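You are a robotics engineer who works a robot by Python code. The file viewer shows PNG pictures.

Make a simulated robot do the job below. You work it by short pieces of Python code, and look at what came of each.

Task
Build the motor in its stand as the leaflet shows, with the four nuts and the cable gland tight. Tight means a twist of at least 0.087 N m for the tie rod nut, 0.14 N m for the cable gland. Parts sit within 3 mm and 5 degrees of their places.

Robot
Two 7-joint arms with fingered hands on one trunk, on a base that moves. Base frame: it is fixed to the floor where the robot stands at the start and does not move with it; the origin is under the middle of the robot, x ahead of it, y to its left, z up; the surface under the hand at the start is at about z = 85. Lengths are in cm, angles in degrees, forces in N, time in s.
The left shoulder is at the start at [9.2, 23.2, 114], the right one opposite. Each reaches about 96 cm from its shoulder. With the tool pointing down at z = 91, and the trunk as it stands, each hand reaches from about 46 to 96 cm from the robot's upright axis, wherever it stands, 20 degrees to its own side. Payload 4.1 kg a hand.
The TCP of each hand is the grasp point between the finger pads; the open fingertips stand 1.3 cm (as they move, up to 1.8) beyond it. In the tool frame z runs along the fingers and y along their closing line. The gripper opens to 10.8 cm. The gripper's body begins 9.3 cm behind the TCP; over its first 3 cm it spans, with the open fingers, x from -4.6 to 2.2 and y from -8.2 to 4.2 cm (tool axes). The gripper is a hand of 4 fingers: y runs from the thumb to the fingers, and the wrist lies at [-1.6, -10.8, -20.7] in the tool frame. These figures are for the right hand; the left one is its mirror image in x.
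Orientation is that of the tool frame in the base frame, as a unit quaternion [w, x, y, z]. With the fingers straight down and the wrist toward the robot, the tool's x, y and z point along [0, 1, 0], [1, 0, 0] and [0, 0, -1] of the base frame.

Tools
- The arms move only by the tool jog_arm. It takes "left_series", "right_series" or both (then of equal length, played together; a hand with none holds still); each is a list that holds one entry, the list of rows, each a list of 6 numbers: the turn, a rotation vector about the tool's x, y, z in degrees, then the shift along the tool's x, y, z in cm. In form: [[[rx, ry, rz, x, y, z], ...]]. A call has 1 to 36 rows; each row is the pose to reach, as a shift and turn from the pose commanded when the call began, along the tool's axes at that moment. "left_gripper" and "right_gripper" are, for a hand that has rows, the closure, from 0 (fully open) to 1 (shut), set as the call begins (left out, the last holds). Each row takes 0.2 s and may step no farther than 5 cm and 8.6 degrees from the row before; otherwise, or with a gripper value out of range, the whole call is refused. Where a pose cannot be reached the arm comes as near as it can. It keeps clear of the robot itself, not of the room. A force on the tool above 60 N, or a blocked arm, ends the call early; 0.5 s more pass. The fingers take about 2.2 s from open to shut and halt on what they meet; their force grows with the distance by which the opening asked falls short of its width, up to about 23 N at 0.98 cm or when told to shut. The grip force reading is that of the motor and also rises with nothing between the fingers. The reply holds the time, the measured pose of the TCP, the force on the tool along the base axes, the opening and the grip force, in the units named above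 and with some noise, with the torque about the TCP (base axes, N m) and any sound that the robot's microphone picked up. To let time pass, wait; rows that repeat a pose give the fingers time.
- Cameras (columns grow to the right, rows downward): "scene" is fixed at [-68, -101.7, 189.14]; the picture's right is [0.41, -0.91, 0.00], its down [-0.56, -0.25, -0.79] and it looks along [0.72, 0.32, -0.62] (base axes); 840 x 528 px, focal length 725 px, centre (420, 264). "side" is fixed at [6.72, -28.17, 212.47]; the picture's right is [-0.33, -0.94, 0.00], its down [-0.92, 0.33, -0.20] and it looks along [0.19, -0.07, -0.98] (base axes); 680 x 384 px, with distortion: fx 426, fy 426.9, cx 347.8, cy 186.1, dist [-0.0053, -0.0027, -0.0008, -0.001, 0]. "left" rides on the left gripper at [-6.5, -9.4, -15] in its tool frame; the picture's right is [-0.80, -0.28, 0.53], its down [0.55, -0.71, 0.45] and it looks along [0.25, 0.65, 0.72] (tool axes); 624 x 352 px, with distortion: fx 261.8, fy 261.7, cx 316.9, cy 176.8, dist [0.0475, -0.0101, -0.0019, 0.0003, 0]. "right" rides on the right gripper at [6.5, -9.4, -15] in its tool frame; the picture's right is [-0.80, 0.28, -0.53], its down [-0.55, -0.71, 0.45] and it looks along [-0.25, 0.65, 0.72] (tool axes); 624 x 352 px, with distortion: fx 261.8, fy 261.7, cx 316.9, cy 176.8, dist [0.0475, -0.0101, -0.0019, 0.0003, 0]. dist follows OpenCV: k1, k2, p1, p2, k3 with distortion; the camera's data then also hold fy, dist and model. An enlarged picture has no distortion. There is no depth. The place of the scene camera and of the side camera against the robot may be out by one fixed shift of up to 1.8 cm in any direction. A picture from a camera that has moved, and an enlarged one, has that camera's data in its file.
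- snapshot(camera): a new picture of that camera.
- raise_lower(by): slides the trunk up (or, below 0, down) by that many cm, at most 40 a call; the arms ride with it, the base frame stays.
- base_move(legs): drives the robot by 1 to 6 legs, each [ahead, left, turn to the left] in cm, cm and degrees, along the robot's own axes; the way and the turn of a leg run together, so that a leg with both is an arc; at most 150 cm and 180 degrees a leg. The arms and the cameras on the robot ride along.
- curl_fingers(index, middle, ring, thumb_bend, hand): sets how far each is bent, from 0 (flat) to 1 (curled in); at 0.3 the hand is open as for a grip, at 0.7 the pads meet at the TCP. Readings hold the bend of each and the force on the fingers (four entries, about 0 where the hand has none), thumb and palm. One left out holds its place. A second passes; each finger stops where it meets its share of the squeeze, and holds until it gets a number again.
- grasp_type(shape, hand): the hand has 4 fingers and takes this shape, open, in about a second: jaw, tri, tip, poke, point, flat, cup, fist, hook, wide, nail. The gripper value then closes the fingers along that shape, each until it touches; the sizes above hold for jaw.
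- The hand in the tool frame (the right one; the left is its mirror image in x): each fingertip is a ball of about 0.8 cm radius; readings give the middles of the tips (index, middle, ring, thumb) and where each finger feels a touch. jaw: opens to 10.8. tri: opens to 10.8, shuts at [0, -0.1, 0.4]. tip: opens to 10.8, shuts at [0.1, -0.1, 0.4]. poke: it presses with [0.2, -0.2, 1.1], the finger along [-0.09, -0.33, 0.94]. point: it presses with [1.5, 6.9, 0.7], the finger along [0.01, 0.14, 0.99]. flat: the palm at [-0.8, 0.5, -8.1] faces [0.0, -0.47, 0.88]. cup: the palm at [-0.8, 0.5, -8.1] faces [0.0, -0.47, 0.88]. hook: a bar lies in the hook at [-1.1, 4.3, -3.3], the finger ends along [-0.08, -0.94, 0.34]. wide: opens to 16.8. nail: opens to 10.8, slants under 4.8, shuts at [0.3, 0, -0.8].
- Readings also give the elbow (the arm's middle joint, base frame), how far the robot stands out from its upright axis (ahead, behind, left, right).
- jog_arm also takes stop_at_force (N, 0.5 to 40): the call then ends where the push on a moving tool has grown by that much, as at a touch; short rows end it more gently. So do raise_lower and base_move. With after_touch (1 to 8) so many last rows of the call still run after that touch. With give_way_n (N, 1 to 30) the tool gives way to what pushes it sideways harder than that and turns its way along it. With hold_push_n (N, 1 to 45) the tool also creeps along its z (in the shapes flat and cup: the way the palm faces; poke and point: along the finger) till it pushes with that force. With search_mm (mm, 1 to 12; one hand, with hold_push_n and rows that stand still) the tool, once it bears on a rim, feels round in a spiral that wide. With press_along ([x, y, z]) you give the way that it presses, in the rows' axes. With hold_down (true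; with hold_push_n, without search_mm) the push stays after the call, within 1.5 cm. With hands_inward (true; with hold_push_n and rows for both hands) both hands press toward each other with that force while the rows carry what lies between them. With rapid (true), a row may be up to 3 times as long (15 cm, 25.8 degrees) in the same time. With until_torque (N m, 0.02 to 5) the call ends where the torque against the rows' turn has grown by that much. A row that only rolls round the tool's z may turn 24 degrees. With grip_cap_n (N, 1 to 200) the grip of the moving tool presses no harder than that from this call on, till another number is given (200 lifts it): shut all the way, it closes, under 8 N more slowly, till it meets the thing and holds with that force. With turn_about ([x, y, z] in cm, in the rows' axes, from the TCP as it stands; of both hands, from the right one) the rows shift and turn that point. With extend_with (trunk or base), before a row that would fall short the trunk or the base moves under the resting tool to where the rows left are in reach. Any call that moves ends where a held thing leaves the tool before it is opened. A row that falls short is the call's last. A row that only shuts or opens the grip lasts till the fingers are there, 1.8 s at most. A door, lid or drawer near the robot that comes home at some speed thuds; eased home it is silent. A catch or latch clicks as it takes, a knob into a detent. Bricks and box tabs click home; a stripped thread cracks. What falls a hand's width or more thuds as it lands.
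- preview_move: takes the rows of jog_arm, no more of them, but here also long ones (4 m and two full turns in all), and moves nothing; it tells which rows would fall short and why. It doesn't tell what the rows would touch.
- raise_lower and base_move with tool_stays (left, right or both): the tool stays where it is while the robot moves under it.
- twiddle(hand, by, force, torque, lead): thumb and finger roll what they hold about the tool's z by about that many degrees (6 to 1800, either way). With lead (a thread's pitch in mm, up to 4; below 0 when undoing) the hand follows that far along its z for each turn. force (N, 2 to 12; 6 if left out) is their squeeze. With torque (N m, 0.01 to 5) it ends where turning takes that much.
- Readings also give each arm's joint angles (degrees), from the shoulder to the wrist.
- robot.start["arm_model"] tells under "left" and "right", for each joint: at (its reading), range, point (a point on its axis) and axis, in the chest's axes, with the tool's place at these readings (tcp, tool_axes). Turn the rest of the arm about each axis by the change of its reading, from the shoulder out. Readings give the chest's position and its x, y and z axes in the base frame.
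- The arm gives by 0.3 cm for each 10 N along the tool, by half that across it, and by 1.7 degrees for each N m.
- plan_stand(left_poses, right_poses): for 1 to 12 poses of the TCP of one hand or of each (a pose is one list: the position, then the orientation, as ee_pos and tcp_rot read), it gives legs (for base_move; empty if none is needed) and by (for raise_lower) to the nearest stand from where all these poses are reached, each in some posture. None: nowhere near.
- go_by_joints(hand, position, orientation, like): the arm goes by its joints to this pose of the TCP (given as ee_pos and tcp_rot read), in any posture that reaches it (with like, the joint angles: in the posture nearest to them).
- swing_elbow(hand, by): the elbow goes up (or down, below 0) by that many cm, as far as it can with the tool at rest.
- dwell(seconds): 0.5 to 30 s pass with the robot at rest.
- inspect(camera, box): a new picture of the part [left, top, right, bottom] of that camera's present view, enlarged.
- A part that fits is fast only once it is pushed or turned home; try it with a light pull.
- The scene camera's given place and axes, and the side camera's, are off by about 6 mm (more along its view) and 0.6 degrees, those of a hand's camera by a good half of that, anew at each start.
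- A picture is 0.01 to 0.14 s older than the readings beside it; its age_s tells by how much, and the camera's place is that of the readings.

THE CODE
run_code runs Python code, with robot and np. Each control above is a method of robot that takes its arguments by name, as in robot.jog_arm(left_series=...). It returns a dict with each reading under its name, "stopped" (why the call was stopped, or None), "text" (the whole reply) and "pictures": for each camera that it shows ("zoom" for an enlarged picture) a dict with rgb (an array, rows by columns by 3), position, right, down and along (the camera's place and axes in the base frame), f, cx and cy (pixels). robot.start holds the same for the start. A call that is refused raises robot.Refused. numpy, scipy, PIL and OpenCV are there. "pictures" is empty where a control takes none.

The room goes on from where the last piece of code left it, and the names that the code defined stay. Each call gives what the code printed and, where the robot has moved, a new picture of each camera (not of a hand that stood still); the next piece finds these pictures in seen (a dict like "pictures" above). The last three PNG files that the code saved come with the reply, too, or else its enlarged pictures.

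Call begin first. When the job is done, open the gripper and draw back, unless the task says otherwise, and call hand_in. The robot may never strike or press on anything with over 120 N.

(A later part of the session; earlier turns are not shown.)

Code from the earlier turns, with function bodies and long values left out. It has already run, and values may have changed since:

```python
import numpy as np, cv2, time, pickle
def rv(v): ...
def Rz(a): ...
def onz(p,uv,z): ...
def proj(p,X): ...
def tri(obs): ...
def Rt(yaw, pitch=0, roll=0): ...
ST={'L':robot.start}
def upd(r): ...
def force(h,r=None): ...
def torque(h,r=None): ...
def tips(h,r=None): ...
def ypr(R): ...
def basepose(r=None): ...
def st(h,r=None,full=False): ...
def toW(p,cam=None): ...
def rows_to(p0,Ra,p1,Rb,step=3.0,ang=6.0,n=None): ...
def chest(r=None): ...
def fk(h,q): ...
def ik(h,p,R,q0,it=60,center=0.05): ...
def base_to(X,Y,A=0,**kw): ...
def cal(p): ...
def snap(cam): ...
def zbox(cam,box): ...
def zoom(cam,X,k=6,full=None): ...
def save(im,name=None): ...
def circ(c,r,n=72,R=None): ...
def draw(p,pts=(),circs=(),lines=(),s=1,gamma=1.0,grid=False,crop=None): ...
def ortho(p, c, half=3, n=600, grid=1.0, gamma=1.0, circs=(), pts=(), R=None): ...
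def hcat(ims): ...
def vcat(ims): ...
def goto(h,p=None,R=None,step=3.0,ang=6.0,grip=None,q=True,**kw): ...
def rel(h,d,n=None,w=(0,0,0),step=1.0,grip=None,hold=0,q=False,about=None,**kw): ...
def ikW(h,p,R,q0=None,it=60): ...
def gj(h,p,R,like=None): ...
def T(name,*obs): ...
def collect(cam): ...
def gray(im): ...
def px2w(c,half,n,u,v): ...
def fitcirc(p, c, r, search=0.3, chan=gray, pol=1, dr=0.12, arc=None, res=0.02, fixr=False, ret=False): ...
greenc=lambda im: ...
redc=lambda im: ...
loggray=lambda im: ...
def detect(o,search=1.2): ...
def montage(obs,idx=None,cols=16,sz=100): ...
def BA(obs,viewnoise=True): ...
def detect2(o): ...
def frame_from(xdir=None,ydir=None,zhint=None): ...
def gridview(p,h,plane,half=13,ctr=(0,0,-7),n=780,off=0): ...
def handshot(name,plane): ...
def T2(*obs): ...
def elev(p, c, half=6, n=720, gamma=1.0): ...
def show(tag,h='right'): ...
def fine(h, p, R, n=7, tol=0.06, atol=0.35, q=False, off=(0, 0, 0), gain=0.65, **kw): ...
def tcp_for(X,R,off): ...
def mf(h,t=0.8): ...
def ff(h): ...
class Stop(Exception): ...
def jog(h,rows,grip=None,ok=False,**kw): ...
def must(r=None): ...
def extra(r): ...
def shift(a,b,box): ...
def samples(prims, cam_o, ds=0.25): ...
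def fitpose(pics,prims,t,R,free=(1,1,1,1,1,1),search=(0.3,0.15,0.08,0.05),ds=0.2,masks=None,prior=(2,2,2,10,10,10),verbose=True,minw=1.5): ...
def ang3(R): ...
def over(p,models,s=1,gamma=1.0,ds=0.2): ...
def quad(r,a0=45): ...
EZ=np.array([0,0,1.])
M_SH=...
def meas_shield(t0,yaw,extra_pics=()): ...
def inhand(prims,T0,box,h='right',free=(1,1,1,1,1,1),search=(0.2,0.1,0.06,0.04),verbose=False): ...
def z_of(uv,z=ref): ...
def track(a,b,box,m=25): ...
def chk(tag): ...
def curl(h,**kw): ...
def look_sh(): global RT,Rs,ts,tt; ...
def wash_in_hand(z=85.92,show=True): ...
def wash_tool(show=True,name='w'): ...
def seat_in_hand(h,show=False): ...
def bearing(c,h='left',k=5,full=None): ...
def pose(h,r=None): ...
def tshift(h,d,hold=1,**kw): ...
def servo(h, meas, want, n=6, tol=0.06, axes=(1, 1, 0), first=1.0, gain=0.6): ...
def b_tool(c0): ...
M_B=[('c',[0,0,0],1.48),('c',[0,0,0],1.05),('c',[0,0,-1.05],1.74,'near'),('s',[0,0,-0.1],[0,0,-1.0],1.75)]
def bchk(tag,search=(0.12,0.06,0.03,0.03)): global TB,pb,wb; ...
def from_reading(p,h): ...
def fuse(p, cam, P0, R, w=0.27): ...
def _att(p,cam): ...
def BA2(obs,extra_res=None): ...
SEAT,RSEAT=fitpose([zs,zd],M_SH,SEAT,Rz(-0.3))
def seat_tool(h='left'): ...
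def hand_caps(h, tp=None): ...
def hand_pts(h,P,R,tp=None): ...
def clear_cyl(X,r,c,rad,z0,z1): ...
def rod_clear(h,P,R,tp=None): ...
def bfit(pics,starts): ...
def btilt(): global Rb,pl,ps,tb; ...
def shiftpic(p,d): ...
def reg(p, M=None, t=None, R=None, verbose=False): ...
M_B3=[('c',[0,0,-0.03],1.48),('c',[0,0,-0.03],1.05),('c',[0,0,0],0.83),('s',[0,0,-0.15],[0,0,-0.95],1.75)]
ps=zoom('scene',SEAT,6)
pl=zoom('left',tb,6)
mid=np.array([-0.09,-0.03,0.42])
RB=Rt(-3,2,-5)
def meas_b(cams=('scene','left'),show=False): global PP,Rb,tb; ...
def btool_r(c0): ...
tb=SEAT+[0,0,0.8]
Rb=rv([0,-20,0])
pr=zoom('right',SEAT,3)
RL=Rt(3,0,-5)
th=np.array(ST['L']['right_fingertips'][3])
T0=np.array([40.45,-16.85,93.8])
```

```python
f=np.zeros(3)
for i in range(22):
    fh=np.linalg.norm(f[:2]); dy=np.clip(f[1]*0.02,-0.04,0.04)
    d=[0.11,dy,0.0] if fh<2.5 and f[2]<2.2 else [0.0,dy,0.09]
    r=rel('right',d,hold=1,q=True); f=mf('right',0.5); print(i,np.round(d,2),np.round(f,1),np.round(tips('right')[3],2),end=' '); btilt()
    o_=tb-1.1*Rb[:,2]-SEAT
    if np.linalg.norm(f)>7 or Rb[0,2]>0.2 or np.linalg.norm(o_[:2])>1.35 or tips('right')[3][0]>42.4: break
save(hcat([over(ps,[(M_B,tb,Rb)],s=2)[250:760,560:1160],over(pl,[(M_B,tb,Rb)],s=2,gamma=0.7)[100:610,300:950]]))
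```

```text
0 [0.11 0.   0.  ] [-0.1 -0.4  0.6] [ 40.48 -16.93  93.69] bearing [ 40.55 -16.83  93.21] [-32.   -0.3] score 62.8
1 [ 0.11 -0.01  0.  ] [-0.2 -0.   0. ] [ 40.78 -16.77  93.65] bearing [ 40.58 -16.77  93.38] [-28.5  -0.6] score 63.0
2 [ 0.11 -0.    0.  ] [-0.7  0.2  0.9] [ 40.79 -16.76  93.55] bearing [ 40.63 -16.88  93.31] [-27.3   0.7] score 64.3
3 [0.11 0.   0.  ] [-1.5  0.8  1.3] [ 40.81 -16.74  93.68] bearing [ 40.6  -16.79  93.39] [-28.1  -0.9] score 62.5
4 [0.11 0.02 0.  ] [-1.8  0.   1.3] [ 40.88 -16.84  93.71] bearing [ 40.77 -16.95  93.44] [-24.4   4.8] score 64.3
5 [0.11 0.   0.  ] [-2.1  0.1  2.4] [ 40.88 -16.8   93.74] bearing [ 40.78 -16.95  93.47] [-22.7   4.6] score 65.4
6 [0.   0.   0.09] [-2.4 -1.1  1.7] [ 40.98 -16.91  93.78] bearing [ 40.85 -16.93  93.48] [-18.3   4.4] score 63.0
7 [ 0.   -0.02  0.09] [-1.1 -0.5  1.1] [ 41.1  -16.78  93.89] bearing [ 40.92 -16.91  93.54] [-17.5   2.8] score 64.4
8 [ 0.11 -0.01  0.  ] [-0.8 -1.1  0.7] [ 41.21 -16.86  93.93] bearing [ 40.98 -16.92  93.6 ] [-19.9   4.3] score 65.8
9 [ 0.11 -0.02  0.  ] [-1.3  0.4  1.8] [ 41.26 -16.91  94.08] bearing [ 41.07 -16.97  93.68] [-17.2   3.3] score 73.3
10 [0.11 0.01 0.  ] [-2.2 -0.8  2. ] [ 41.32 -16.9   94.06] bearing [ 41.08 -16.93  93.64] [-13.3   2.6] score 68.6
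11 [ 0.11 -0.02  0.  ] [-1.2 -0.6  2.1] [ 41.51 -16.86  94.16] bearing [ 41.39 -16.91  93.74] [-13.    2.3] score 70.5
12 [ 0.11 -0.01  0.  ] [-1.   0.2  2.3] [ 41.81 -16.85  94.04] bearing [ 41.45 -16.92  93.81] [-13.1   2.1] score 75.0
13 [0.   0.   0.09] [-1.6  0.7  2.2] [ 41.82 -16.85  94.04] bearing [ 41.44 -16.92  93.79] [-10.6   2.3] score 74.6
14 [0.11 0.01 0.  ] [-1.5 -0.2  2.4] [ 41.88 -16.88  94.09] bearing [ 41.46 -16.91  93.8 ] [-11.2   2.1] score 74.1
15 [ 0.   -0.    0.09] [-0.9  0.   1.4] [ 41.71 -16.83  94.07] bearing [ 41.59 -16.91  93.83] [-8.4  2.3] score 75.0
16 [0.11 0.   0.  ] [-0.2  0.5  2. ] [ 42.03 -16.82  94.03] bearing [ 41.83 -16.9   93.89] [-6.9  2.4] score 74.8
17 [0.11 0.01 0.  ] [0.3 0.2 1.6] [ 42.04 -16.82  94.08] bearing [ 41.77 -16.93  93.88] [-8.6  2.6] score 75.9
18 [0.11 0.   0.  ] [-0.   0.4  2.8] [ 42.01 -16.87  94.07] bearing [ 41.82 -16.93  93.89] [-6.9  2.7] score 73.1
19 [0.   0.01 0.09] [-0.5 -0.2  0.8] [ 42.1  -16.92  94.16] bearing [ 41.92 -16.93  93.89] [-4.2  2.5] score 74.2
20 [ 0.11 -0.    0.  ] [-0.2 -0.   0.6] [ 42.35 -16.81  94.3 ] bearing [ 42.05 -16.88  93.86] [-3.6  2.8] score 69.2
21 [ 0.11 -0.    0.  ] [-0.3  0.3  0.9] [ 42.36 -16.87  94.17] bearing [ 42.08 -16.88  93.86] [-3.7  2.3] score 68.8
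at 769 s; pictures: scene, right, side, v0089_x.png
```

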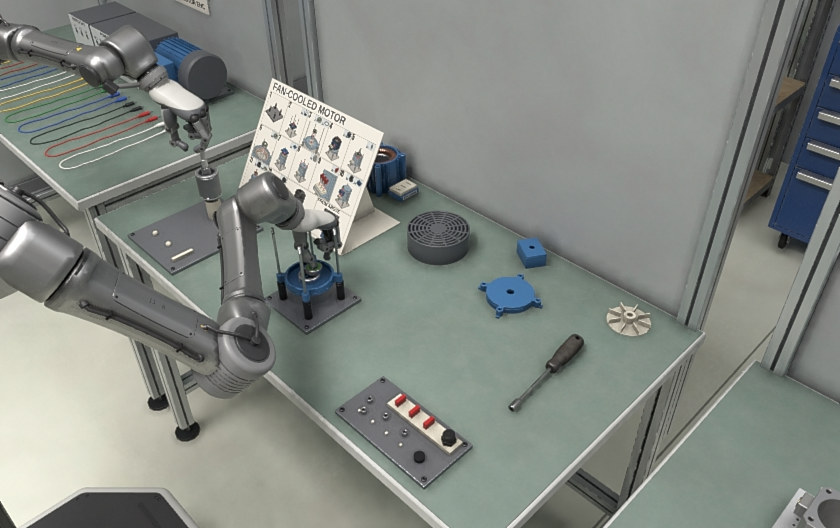

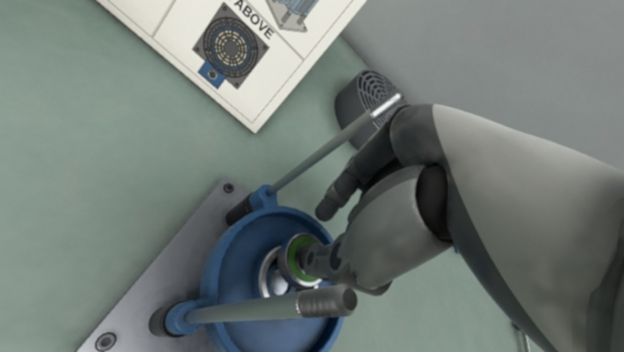

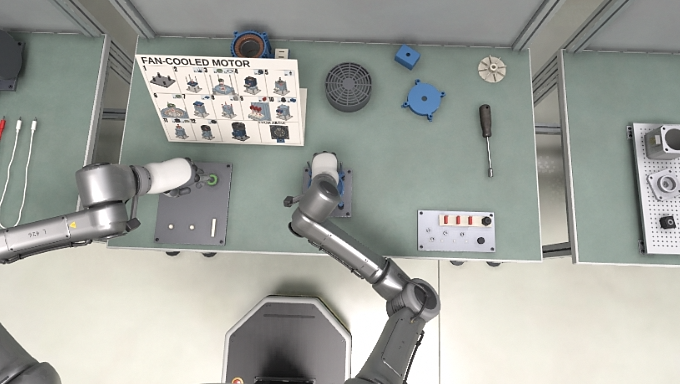

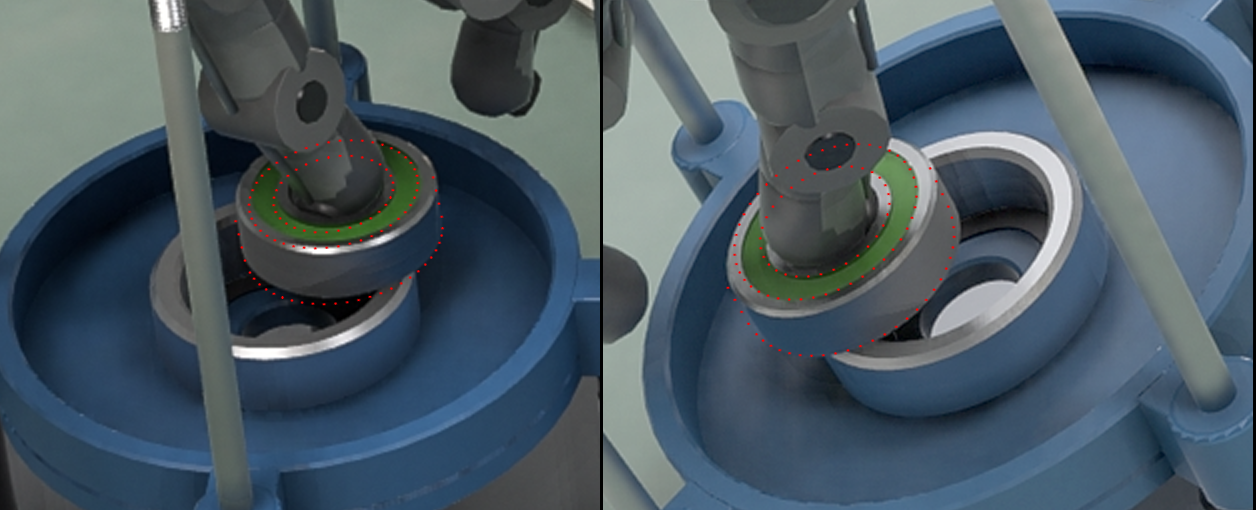

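```python
rel('right',[0.2,0.05,0.08],n=2,hold=1,q=True); btilt()
rel('right',[-0.15,0,0.05],hold=1,q=True)
rel('right',[0,0,0.6],step=0.15,hold=1,q=True); btilt()
rel('right',[0,0,1.2],step=0.4,hold=1,q=True); btilt()
assert np.linalg.norm(Rb[:2,2])<0.08
B=np.r_[tb[:2]+[0.1,0],93.87]
fine('right',B+EZ*2.0,RB,off=mid,tol=0.12)
jog('right',[[0]*6]*5,grip=0.58); ff('right')
t_,r_,pr,c=btool_r(B-0.03*EZ); print(t_,r_,c,'want',mid+RB.T@(-EZ*2.0))
save(vcat([hcat([over(ps,[(M_B,tb,Rb)],s=2)[250:760,560:1160],over(pl,[(M_B,tb,Rb)],s=2,gamma=0.7)[100:610,300:950]]),draw(pr,circs=[(c,1.47)])]))
```

```text
bearing [ 42.34 -16.89  93.86] [-3.5  2.8] score 70.6
bearing [ 42.24 -16.83  93.83] [1.  1.5] score 74.9
bearing [ 42.22 -16.8   93.83] [ 0.3 -0.6] score 96.5
fine 5 err [0.11 0.03 0.03] R p [ 42.45 -16.64  96.31] ypr [-3.   2.2 -5.1] F [-0.7  1.1 -0.1] T [ 0.03 -0.01  0.  ] w 2.35 g 0.0 stop: None
  tips [[-0.02, 2.94, 0.37], [-0.95, -0.45, -5.17], [-2.76, -0.8, -5.96], [-0.31, -3.14, 0.35]] ff [0.0, 0.0, 0.1, 0.0, 0.0, 0.0] w 4.57 g 0.1
[-0.02  -0.051  2.507] 1.4752264628300862 [ 42.428 -16.843  93.84 ] want [ 0.084 -0.1    2.411]
at 778 s; pictures: scene, right, side, v0090_x.png
```

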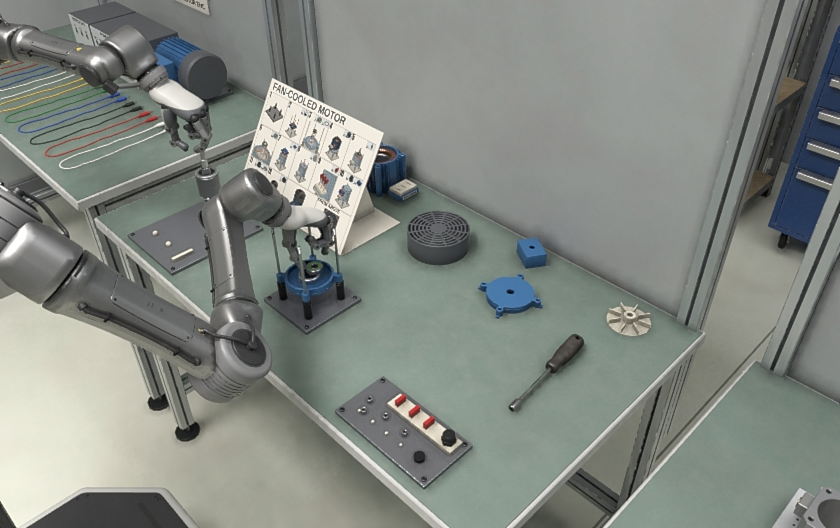

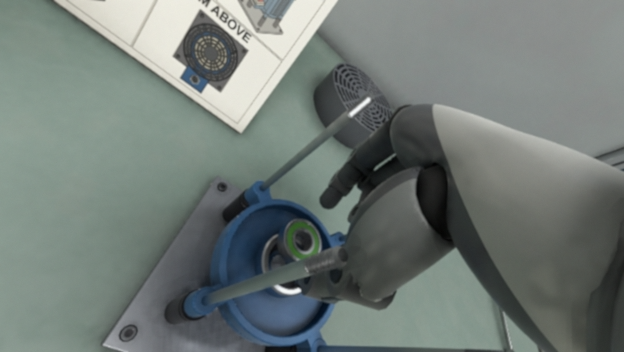

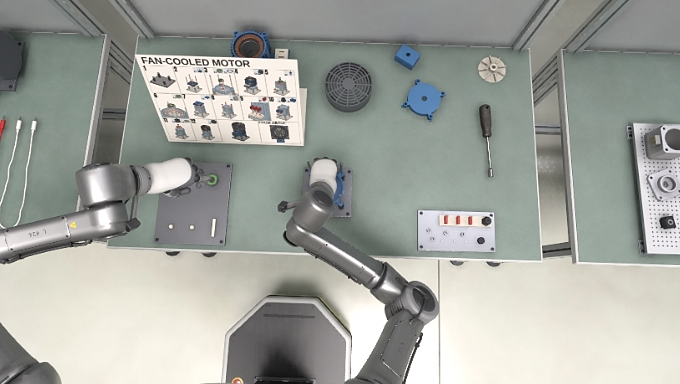

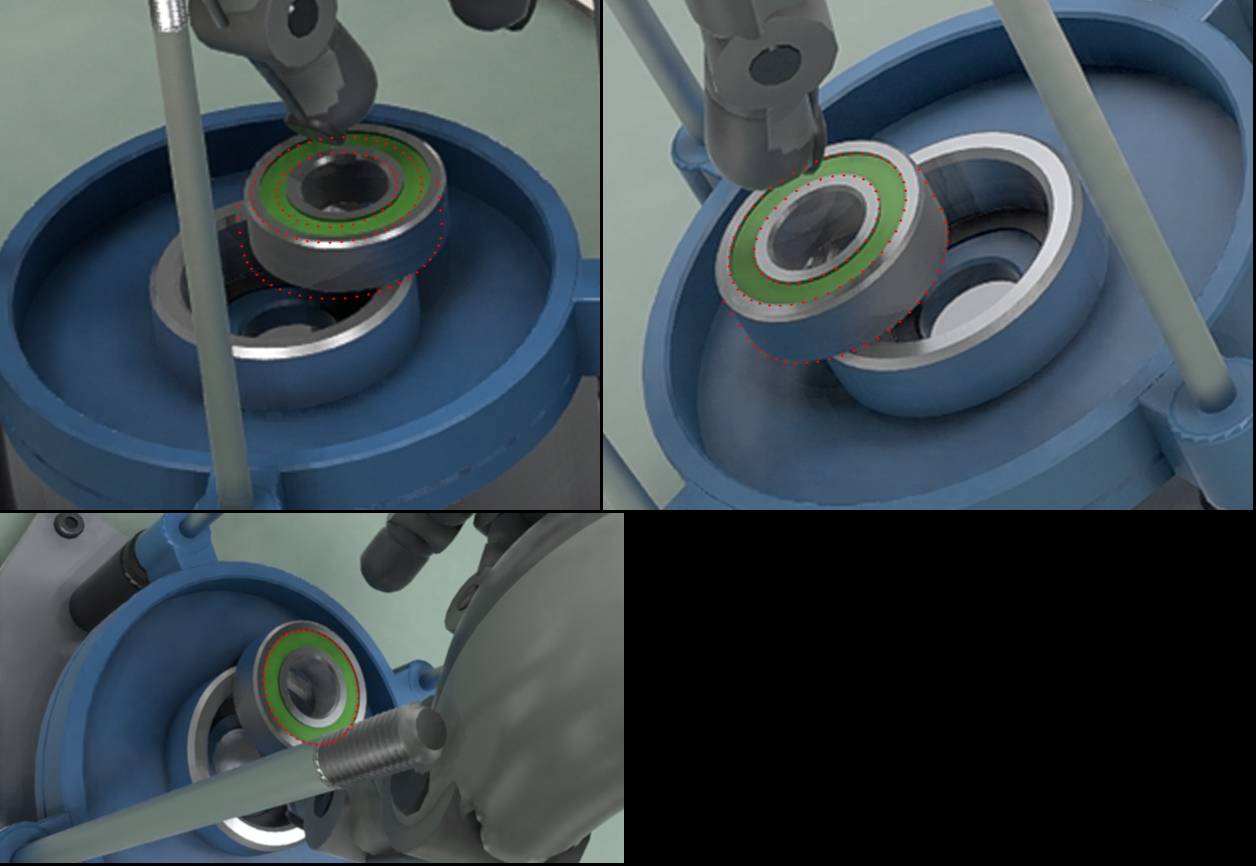

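```python
RB=Rt(-3,3,-5); want=np.array([-0.05,-0.08,0.1])
jog('right',[[0]*6]*3,grip=0.62); ff('right')
B=np.r_[c[:2],93.85]
fine('right',B+EZ*1.3,RB,off=want,tol=0.1)
t_,r_,pr,c=btool_r(B); P,R=pose('right'); d=R@(t_-want); print(t_,d)
rel('right',[d[0],d[1],0],hold=1,q=True)
rel('right',[0,0,d[2]],step=0.3,hold=1,stop_at_force=3); must()
t_,r_,pr,c=btool_r(B); print(t_,r_); print(mf('right',0.5))
jog('right',[[0]*6]*12,grip=1.0,grip_cap_n=3); st('right'); ff('right')
t_,r_,pr,c=btool_r(B); print(t_,r_)
btilt()
save(vcat([hcat([draw(ps,s=2)[250:760,560:1160],draw(pl,s=2,gamma=0.7)[100:610,300:950]]),draw(pr,circs=[(c,1.47)])]))
```

```text
tips [[0.0, 2.88, 0.39], [-0.95, -0.45, -5.17], [-2.72, -0.83, -5.9], [-0.12, -2.75, 0.28]] ff [0.0, 0.1, 0.1, 0.0, 0.0, 0.0] w 4.21 g 0.0
fine 7 err [-0.04 -0.11 -0.01] R p [ 42.47 -16.9   95.24] ypr [-2.9  2.9 -5. ] F [-0.4  1.2  0. ] T [-0.04  0.01  0.03] w 4.21 g 0.0 stop: None
[ 0.108 -0.239  1.406] [-0.09   0.048 -1.321]
R p [ 42.4  -16.56  93.97] ypr [-3.   2.8 -5.2] F [ 0.7 -0.1  0.3] T [0.02 0.04 0.  ] w 4.22 g 0.0 stop: None
    right_touch: [-, -, -, [0.13, -3.38, 1.12]]
[-0.165 -0.066  0.15 ] 1.472966954692353
[-0.157 -0.178 -0.01 ]
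R p [ 42.51 -16.77  93.98] ypr [-2.9  2.7 -5.1] F [ 0.2  0.1 -0.3] T [-0.03 -0.01  0.  ] w 3.27 g 2.7 stop: None
  tips [[0.04, 2.29, 0.37], [-0.88, -0.43, -5.68], [-2.68, -0.64, -6.64], [-0.03, -2.14, 0.22]] ff [2.2, 0.0, 0.0, 0.1, 2.2, 0.0] w 3.27 g 2.7
[-0.153  0.144  0.137] 1.4737470714315228
bearing [ 42.38 -16.86  93.86] [-0.2 -0.4] score 93.7
at 788 s; pictures: scene, right, side, v0091_x.png
```

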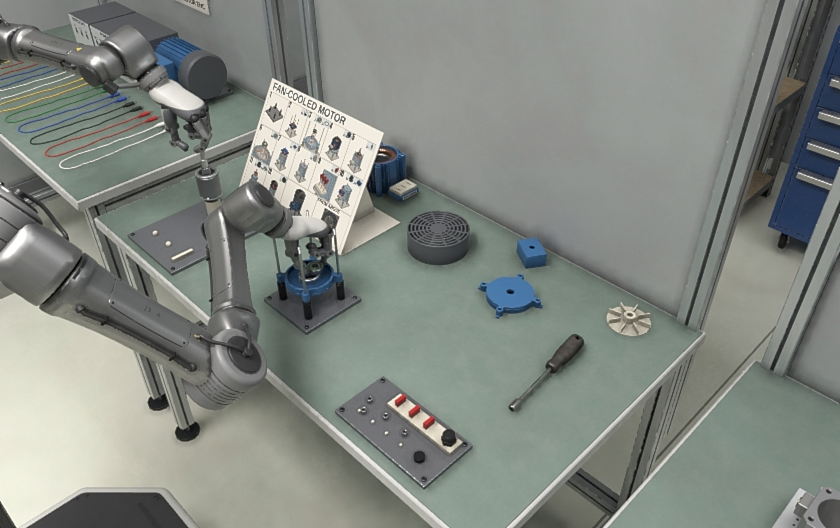

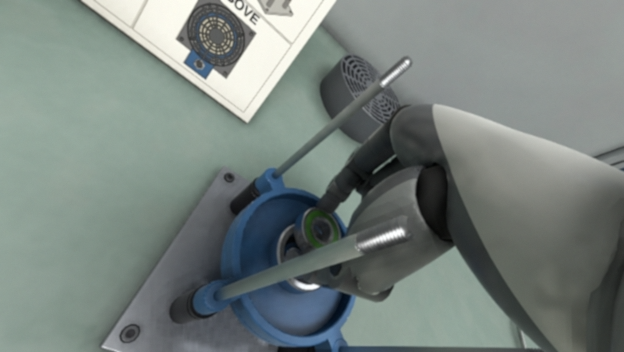

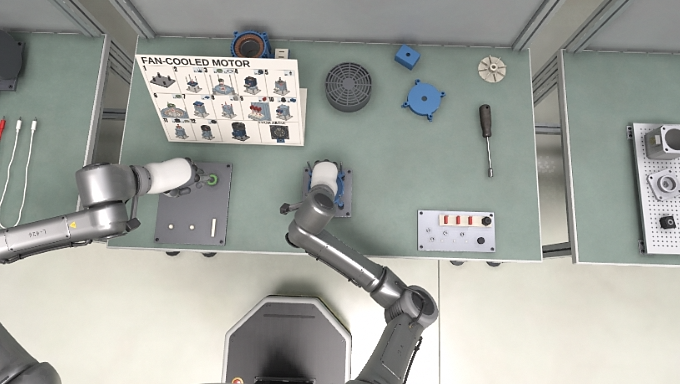

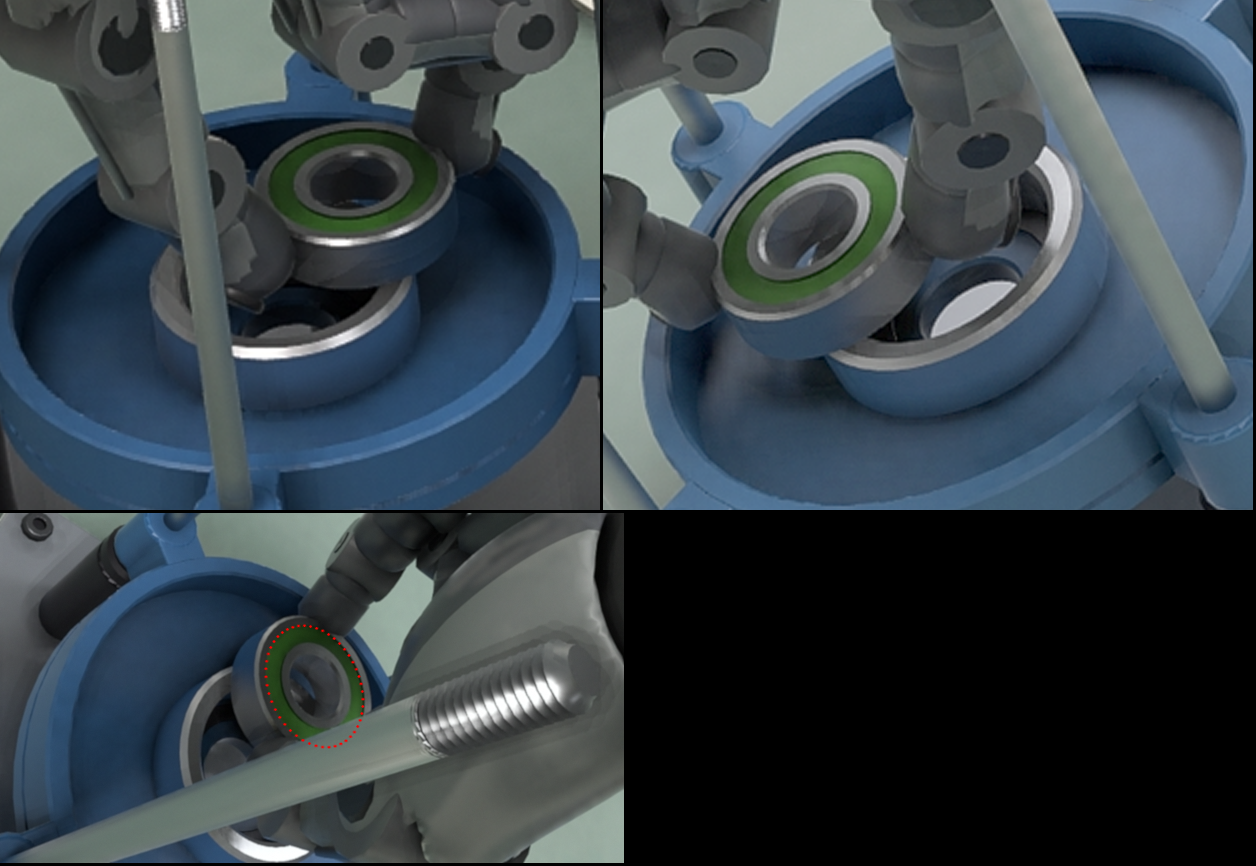

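```python
rel('right',[0,0,0.22],hold=2,step=0.06); btilt(); ff('right')
for i in range(2):
    mf('right',1.5); btilt(); ff('right')
save(hcat([draw(ps,s=2)[250:760,560:1160],draw(pl,s=2,gamma=0.7)[100:610,300:950]]))
```

```text
R p [ 42.38 -16.8   94.2 ] ypr [-2.9  2.8 -5.1] F [-0.3 -0.2 -0.7] T [ 0.03 -0.02 -0.01] w 3.27 g 3.3 stop: None
    right_touch: [[-0.05, 1.66, 0.39], -, -, [-0.06, -1.47, 0.29]]
bearing [ 42.4  -16.85  94.17] [-0.1 -1.1] score 94.4
  tips [[0.04, 2.29, 0.37], [-0.88, -0.43, -5.68], [-2.68, -0.64, -6.64], [-0.03, -2.14, 0.22]] ff [2.3, 0.0, 0.1, 0.1, 2.3, 0.1] w 3.27 g 3.3
bearing [ 42.4  -16.85  94.16] [-0.3 -1. ] score 93.6
  tips [[0.04, 2.29, 0.37], [-0.88, -0.43, -5.68], [-2.68, -0.64, -6.64], [-0.03, -2.14, 0.22]] ff [2.2, 0.0, 0.1, 0.1, 2.3, 0.0] w 3.27 g 2.7
bearing [ 42.4  -16.85  94.16] [-0.6 -1. ] score 92.8
  tips [[0.04, 2.29, 0.37], [-0.88, -0.43, -5.68], [-2.68, -0.64, -6.64], [-0.03, -2.14, 0.22]] ff [2.2, 0.0, 0.0, 0.0, 2.3, 0.0] w 3.27 g 2.9
at 792 s; pictures: scene, right, side, v0092_x.png
```

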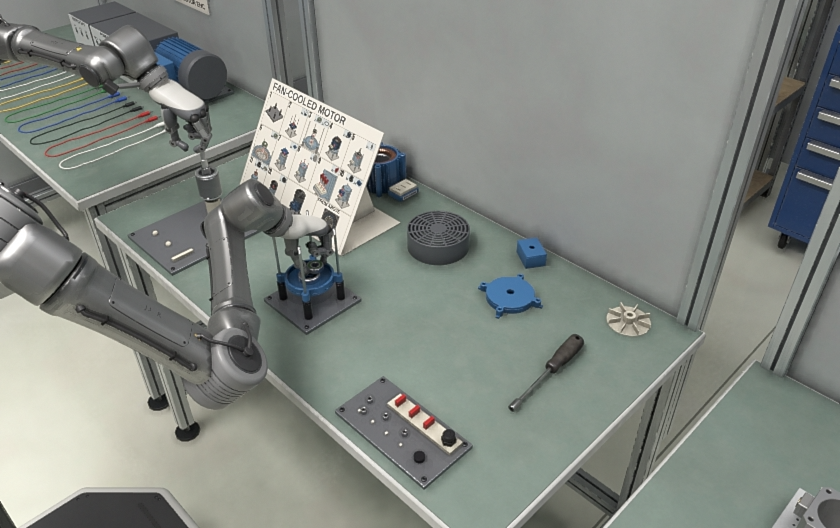

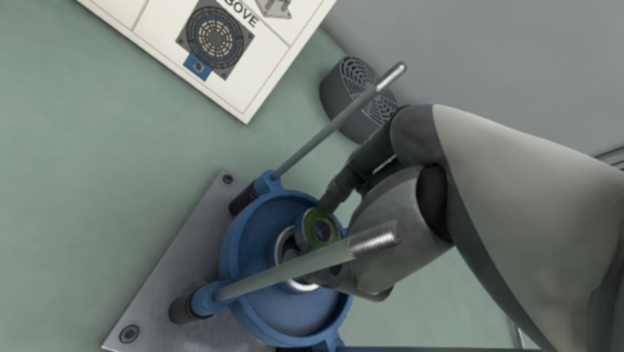

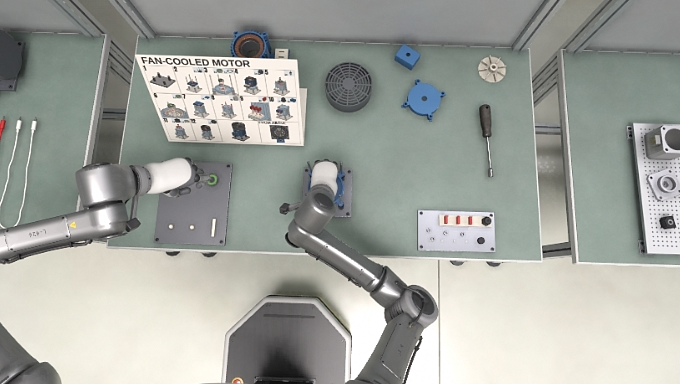

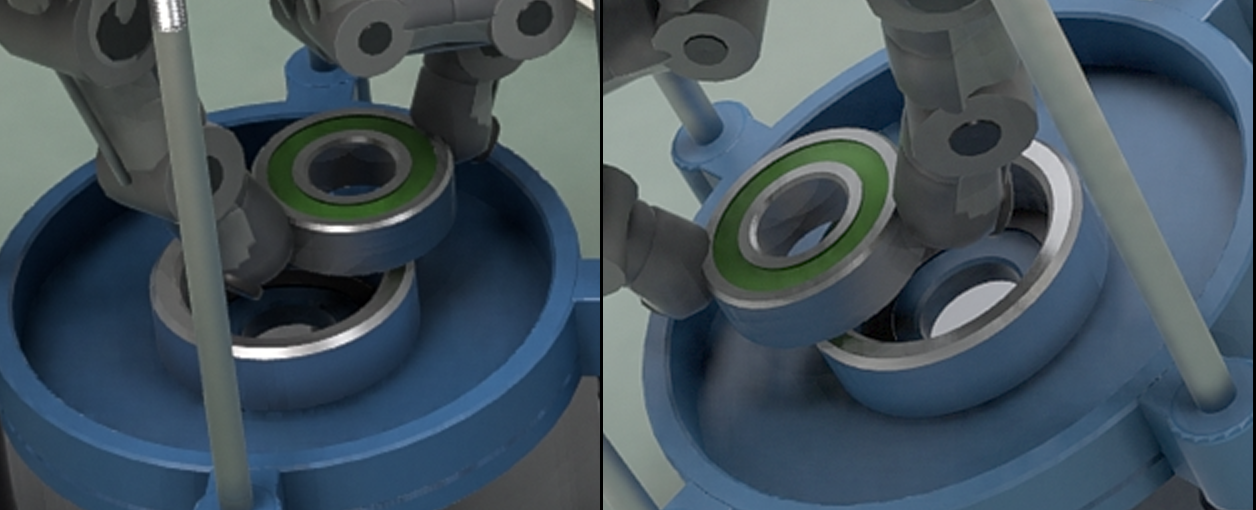

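```python
def both(show=False):
    global tb,Rb,ps,pl,TS
    ps=zoom('scene',SEAT+0.4*EZ,6); pl=zoom('left',SEAT+0.4*EZ,5)
    TS,_=fitpose([ps,pl],M_SH[:3],SEAT+[-0.04,-0.04,0.1],Rz(-0.4),free=(1,1,1,0,0,0),search=(0.12,0.06,0.03),ds=0.1,verbose=False)
    tb,Rb=fitpose([ps,pl],M_B3,tb,Rb,free=(1,1,1,1,1,0),search=(0.15,0.1,0.05,0.03),ds=0.06,verbose=False)
    o=tb-1.1*Rb[:,2]-TS; print('shield',np.round(TS,2),'top',np.round(tb,2),'lean',np.round(ang3(Rb)[1:],1),'bottom off',np.round(o,2)); return o
o=both()
d=np.r_[-o[:2],0]; rel('right',d,step=0.25,hold=2); tb=tb+d; o=both()
for i in range(3):
    if np.linalg.norm(o[:2])<0.04: break
    d=np.r_[-o[:2]*0.8,0]; rel('right',d,hold=2,q=True); tb=tb+d; o=both()
ff('right')
save(hcat([over(ps,[(M_SH[:3],TS,np.eye(3)),(M_B3,tb,Rb)],s=2)[250:760,560:1160],over(pl,[(M_SH[:3],TS,np.eye(3)),(M_B3,tb,Rb)],s=2,gamma=0.7)[100:610,300:950]]))
```

```text
shield [ 40.73 -16.97  92.71] top [ 42.36 -16.87  94.2 ] lean [ 0.4 -1.2] bottom off [1.62 0.13 0.39]
R p [ 40.83 -16.82  94.35] ypr [-3.   2.7 -4.9] F [ 1.3  0.1 -0.8] T [0.04 0.01 0.  ] w 3.28 g 2.4 stop: None
    right_touch: [[-0.07, 1.68, 0.36], -, -, [-0.06, -1.48, 0.29]]
shield [ 40.74 -17.03  92.73] top [ 40.71 -17.    94.24] lean [ 0.6 -1.1] bottom off [-0.04  0.06  0.41]
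shield [ 40.74 -17.04  92.73] top [ 40.78 -17.04  94.23] lean [ 0.5 -1.1] bottom off [0.03 0.02 0.39]
  tips [[0.04, 2.29, 0.37], [-0.88, -0.43, -5.68], [-2.68, -0.64, -6.64], [-0.03, -2.14, 0.22]] ff [2.3, 0.1, 0.0, 0.1, 2.3, 0.0] w 3.28 g 3.0
at 795 s; pictures: scene, right, side, v0093_x.png
```

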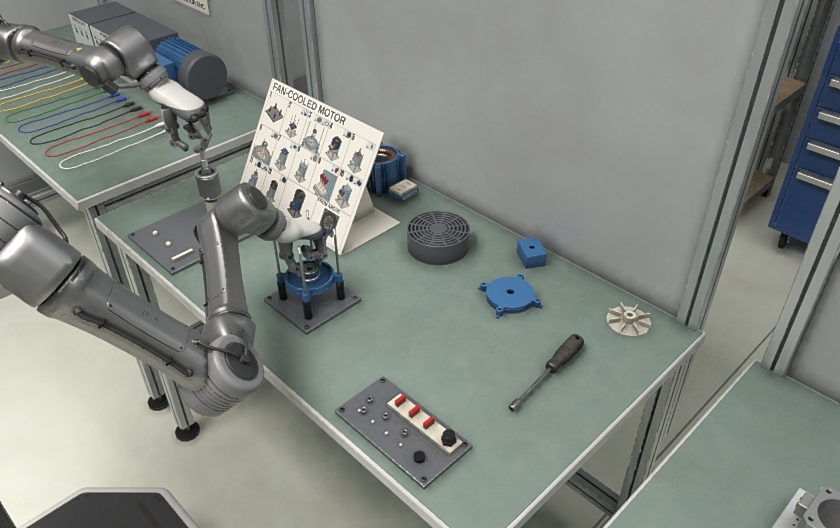

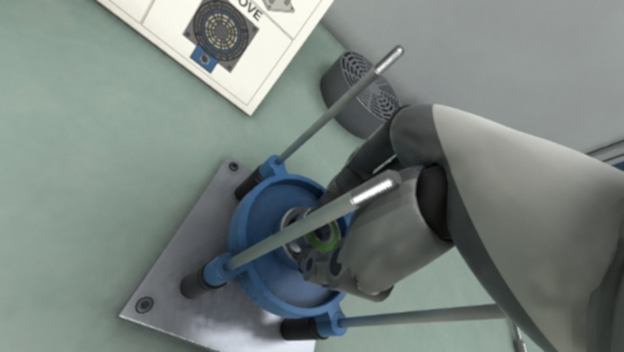

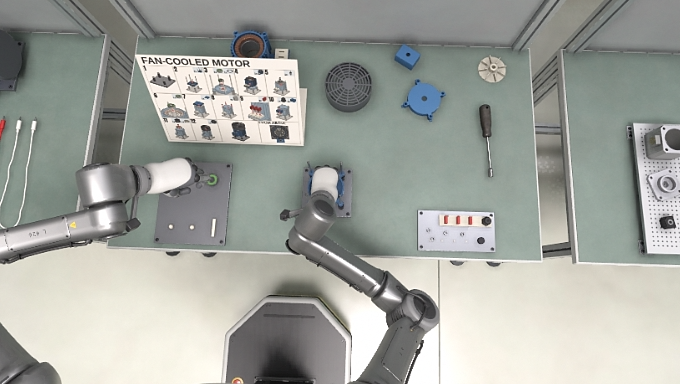

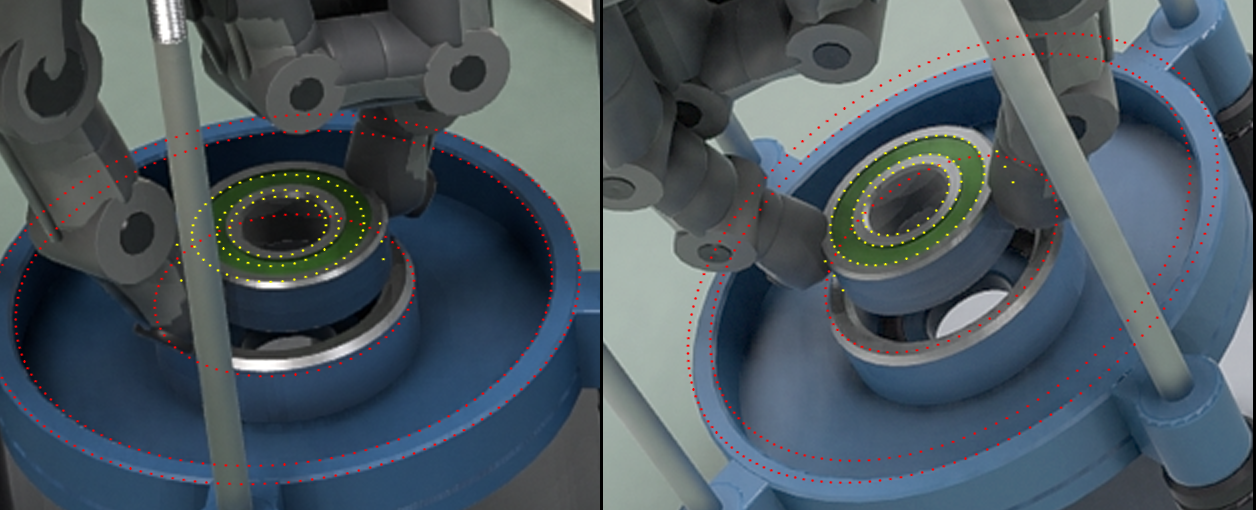

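```python
code='''
def reg(p,M=None,t=None,R=None,verbose=False,search=(0.4,0.2,0.1,0.05,0.03)):
    M=M_SH if M is None else M; t=SEAT if t is None else t; R=Rz(-0.4) if R is None else R
    t1,_=fitpose([p],M,t,R,free=(1,1,1,0,0,0),search=search,ds=0.12,prior=(.3,.3,.3,10,10,10),verbose=False)
    d=t-t1; v=t-p['position']; v/=np.linalg.norm(v)
    if p['cam'] in('scene','side'): d=d-v*(d@v)
    if verbose: print('reg',p['cam'],np.round(d,2))
    return shiftpic(p,d)
'''
open('lib13.py','a').write(code); exec(code)
pl=zoom('left',SEAT+0.4*EZ,4); ps=zoom('scene',SEAT+0.4*EZ,6); pr=zoom('right',SEAT,3)
print(pl['pic']['position'],pl['position'],pl['hand'][0],pose('left')[0])
P3=[reg(p,verbose=True) for p in (ps,pl,pr)]
tb,Rb=fitpose(P3,M_B3,SEAT+[0,0,1.55],np.eye(3),free=(1,1,1,1,1,0),search=(0.25,0.15,0.1,0.05,0.03),ds=0.06); print(tb-1.1*Rb[:,2]-SEAT)
mm=[(M_SH,SEAT,Rz(-0.4)),(M_B3,tb,Rb)]
save(vcat([hcat([over(P3[0],mm,s=2)[250:760,460:1260],over(P3[2],mm)]),over(P3[1],mm,s=2,gamma=0.7)]))
```

```text
[ 25.479  18.789 126.91 ] [ 25.399  19.268 127.117] [ 35.803  13.858 111.813] [ 35.817  13.845 111.79 ]
reg scene [-0.02 -0.01 -0.03]
reg left [ 0.13 -0.19 -0.01]
reg right [ 0.11 -0.29 -0.13]
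fit t [ 40.93 -16.99  94.17] yaw/tilt [ 0.01 -2.7   0.53] inliers 325/1125
[ 0.191 -0.081  0.477]
at 795 s; pictures: v0094_x.png
```

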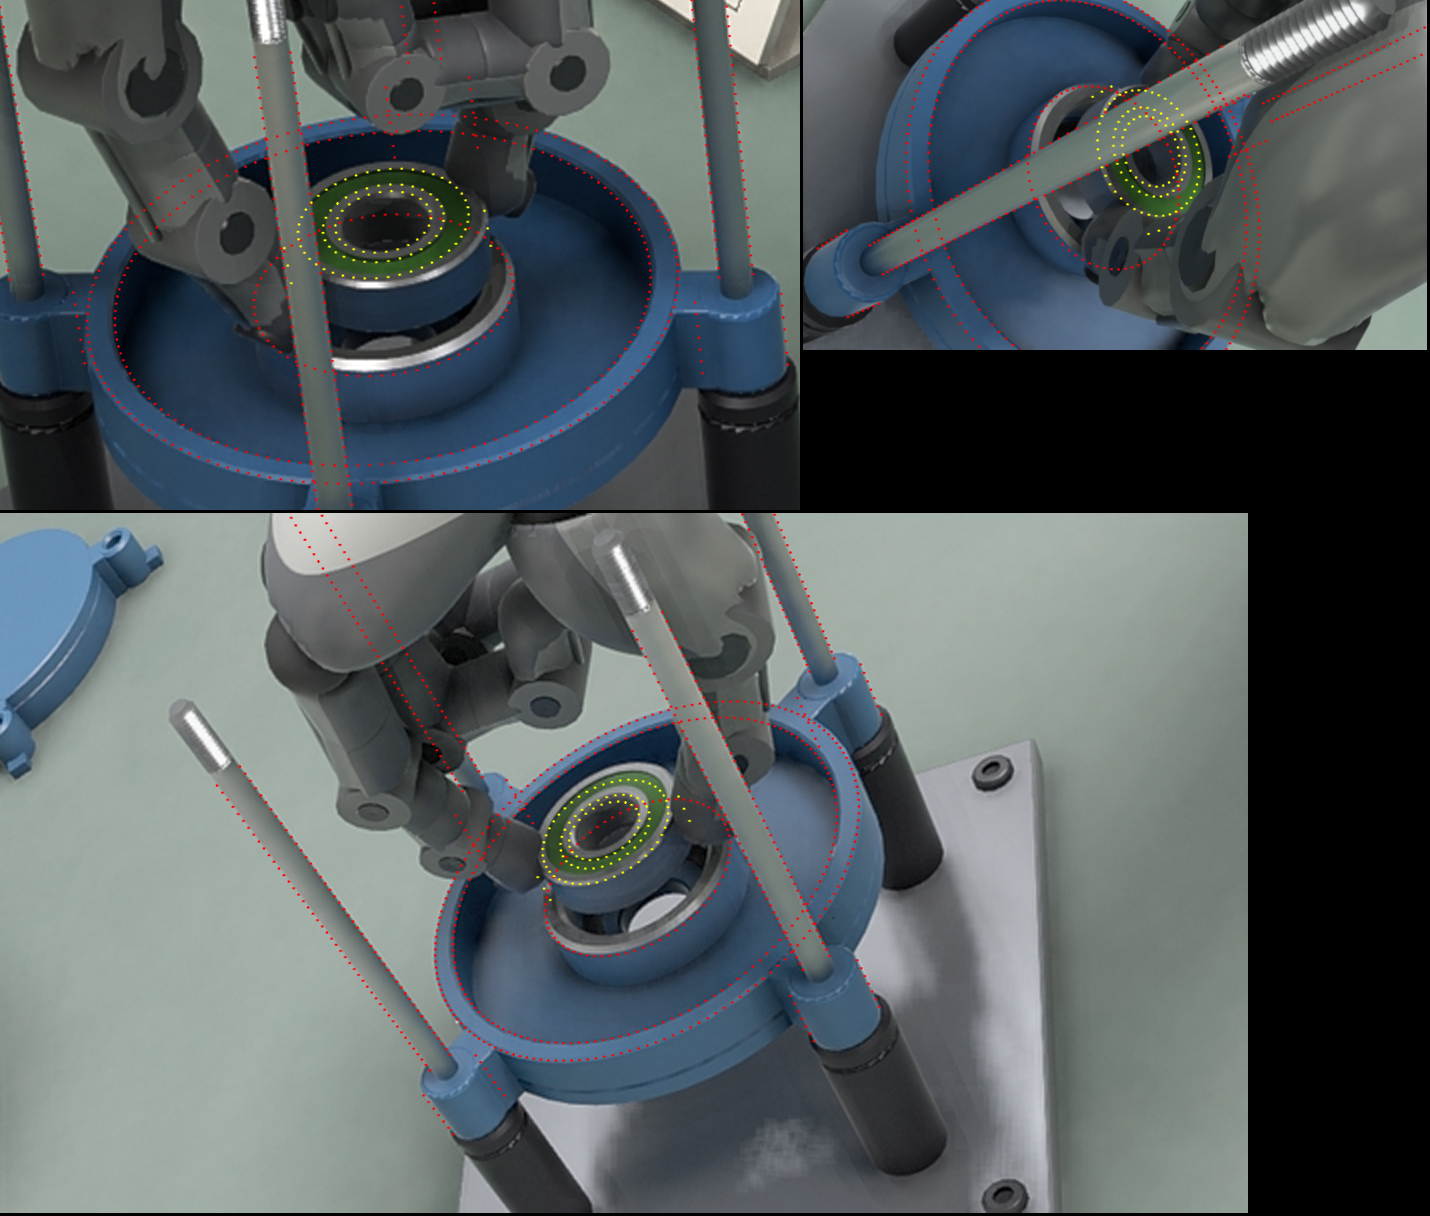

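```python
def lat(p,zb,show=False):
    v=SEAT-p['position']; az=np.degrees(np.arctan2(v[1],v[0])); u=np.array([-np.sin(np.radians(az)),np.cos(np.radians(az)),0])
    c1,r1,e1,i1=fitcirc(p,SEAT+[0,0,0.12],4.68,search=0.45,chan=loggray,pol=1,dr=0.1,ret=True)
    c2,r2,e2,i2=fitcirc(p,np.r_[c1[:2],SEAT[2]+0.12],1.95,search=0.1,chan=loggray,pol=0,dr=0.08,arc=(az+90,az+270),ret=True)
    cb,rb,eb,i3=fitcirc(p,np.r_[SEAT[:2],zb],1.47,search=0.45,chan=greenc,pol=-1,ret=True)
    if show: print(p['cam'],'az %.0f'%az,'rim',np.round(c1,2),'%.2f %.3f'%(r1,e1),'hub',np.round(c2,2),'%.2f %.3f'%(r2,e2),'b',np.round(cb,2),'%.2f %.3f'%(rb,eb),'lat',np.round([(cb-c1)@u,(cb-c2)@u],3))
    return u,(cb-c1)@u,[cv2.resize(i,(400,400)) for i in(i1,i2,i3)]
ps=zoom('scene',SEAT+0.4*EZ,6); pl=zoom('left',SEAT+0.4*EZ,5)
L=[lat(p,94.22,True) for p in (ps,pl)]
print(np.linalg.lstsq(np.array([l[0][:2] for l in L]),np.array([l[1] for l in L]),rcond=None)[0])
save(vcat([hcat(l[2]) for l in L]))
```

```text
scene az 56 rim [ 40.74 -17.    92.72] 4.67 0.012 hub [ 40.95 -16.73  92.72] 2.13 0.008 b [ 40.96 -17.05  94.22] 1.46 0.008 lat [-0.213 -0.186]
left az -67 rim [ 40.58 -16.58  92.72] 4.65 0.012 hub [ 40.71 -16.88  92.72] 2.17 0.005 b [ 40.76 -16.99  94.22] 1.44 0.017 lat [0.006 0.001]
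[ 0.104 -0.229]
at 795 s; pictures: v0095_x.png
```

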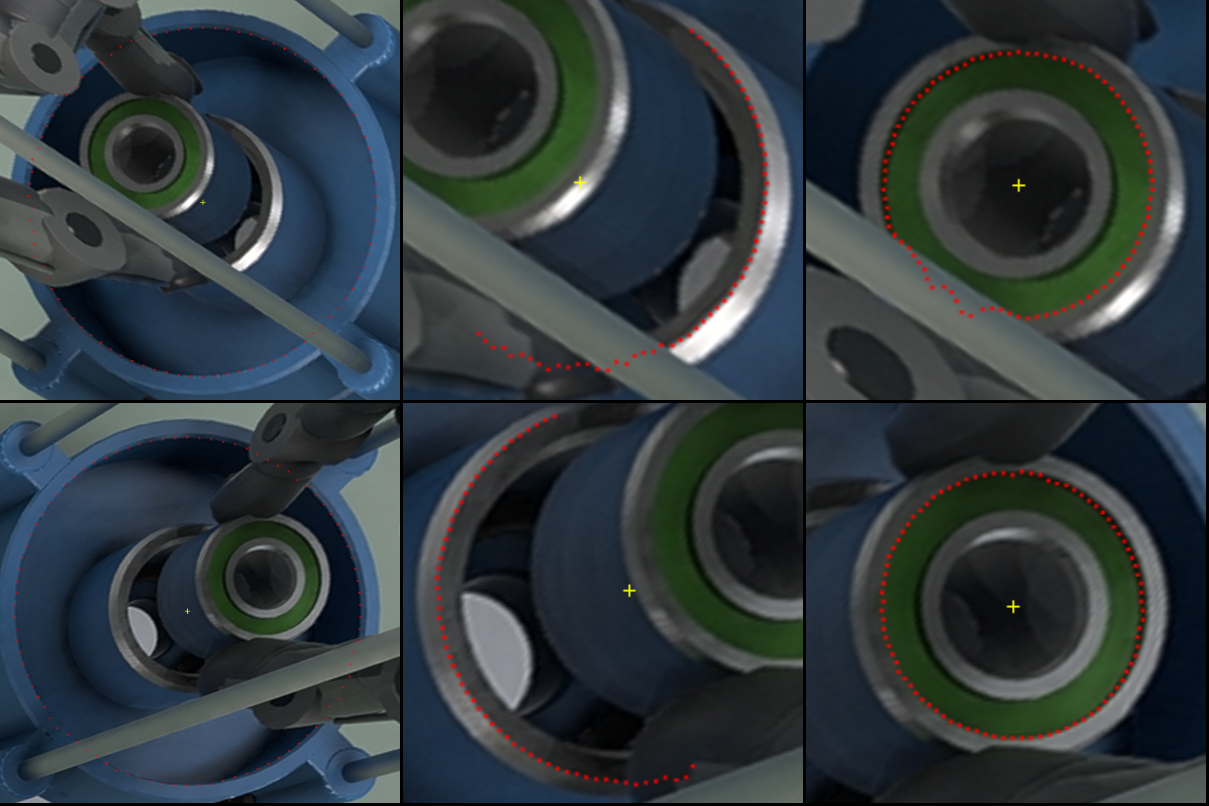

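```python
def boff(zb,show=False):
    global ps,pl
    ps=zoom('scene',SEAT+0.4*EZ,6); pl=zoom('left',SEAT+0.4*EZ,5)
    L=[lat(p,zb,show) for p in (ps,pl)]
    o=np.linalg.lstsq(np.array([l[0][:2] for l in L]),np.array([l[1] for l in L]),rcond=None)[0]; print('offset',np.round(o,3)); return o
o=np.array([0.1,-0.22])
for i in range(4):
    rel('right',np.r_[-o*(1 if i==0 else 0.8),0],hold=2,q=True); o=boff(94.22,True)
    if np.linalg.norm(o)<0.04: break
tb=SEAT+[0,0,1.6]; btilt(); ff('right')
save(hcat([draw(ps,s=2)[250:760,560:1160],draw(pl,s=2,gamma=0.7)[100:610,300:950]]))
```

```text
scene az 56 rim [ 40.74 -17.    92.72] 4.68 0.011 hub [ 40.95 -16.72  92.72] 2.15 0.007 b [ 40.93 -16.83  94.22] 1.46 0.006 lat [-0.066 -0.05 ]
left az -67 rim [ 40.57 -16.59  92.72] 4.65 0.018 hub [ 40.7  -16.88  92.72] 2.17 0.005 b [ 40.72 -16.79  94.22] 1.44 0.016 lat [0.061 0.053]
offset [ 0.071 -0.012]
scene az 56 rim [ 40.74 -17.    92.72] 4.67 0.012 hub [ 40.95 -16.75  92.72] 2.12 0.013 b [ 40.81 -16.91  94.22] 1.45 0.009 lat [-0.007  0.03 ]
left az -67 rim [ 40.57 -16.58  92.72] 4.65 0.017 hub [ 40.7  -16.88  92.72] 2.17 0.004 b [ 40.63 -16.62  94.22] 1.44 0.016 lat [0.043 0.034]
offset [0.032 0.035]
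scene az 56 rim [ 40.74 -17.    92.72] 4.67 0.012 hub [ 40.95 -16.75  92.72] 2.12 0.011 b [ 40.82 -16.9   94.22] 1.45 0.009 lat [-0.016  0.02 ]
left az -67 rim [ 40.57 -16.58  92.72] 4.65 0.017 hub [ 40.71 -16.87  92.72] 2.17 0.004 b [ 40.64 -16.63  94.22] 1.44 0.016 lat [0.045 0.035]
offset [0.038 0.027]
scene az 56 rim [ 40.74 -17.    92.72] 4.67 0.012 hub [ 40.95 -16.73  92.72] 2.13 0.009 b [ 40.71 -16.93  94.22] 1.46 0.010 lat [0.066 0.09 ]
left az -67 rim [ 40.58 -16.58  92.72] 4.65 0.014 hub [ 40.71 -16.88  92.72] 2.18 0.004 b [ 40.53 -16.67  94.22] 1.44 0.015 lat [-0.074 -0.079]
offset [-0.08  -0.002]
bearing [ 40.61 -16.78  94.11] [-0.1 -1.2] score 90.8
  tips [[0.04, 2.29, 0.37], [-0.88, -0.43, -5.68], [-2.68, -0.64, -6.64], [-0.03, -2.14, 0.22]] ff [2.3, 0.0, 0.0, 0.0, 2.3, 0.0] w 3.28 g 3.0
at 798 s; pictures: scene, side, v0096_x.png
```

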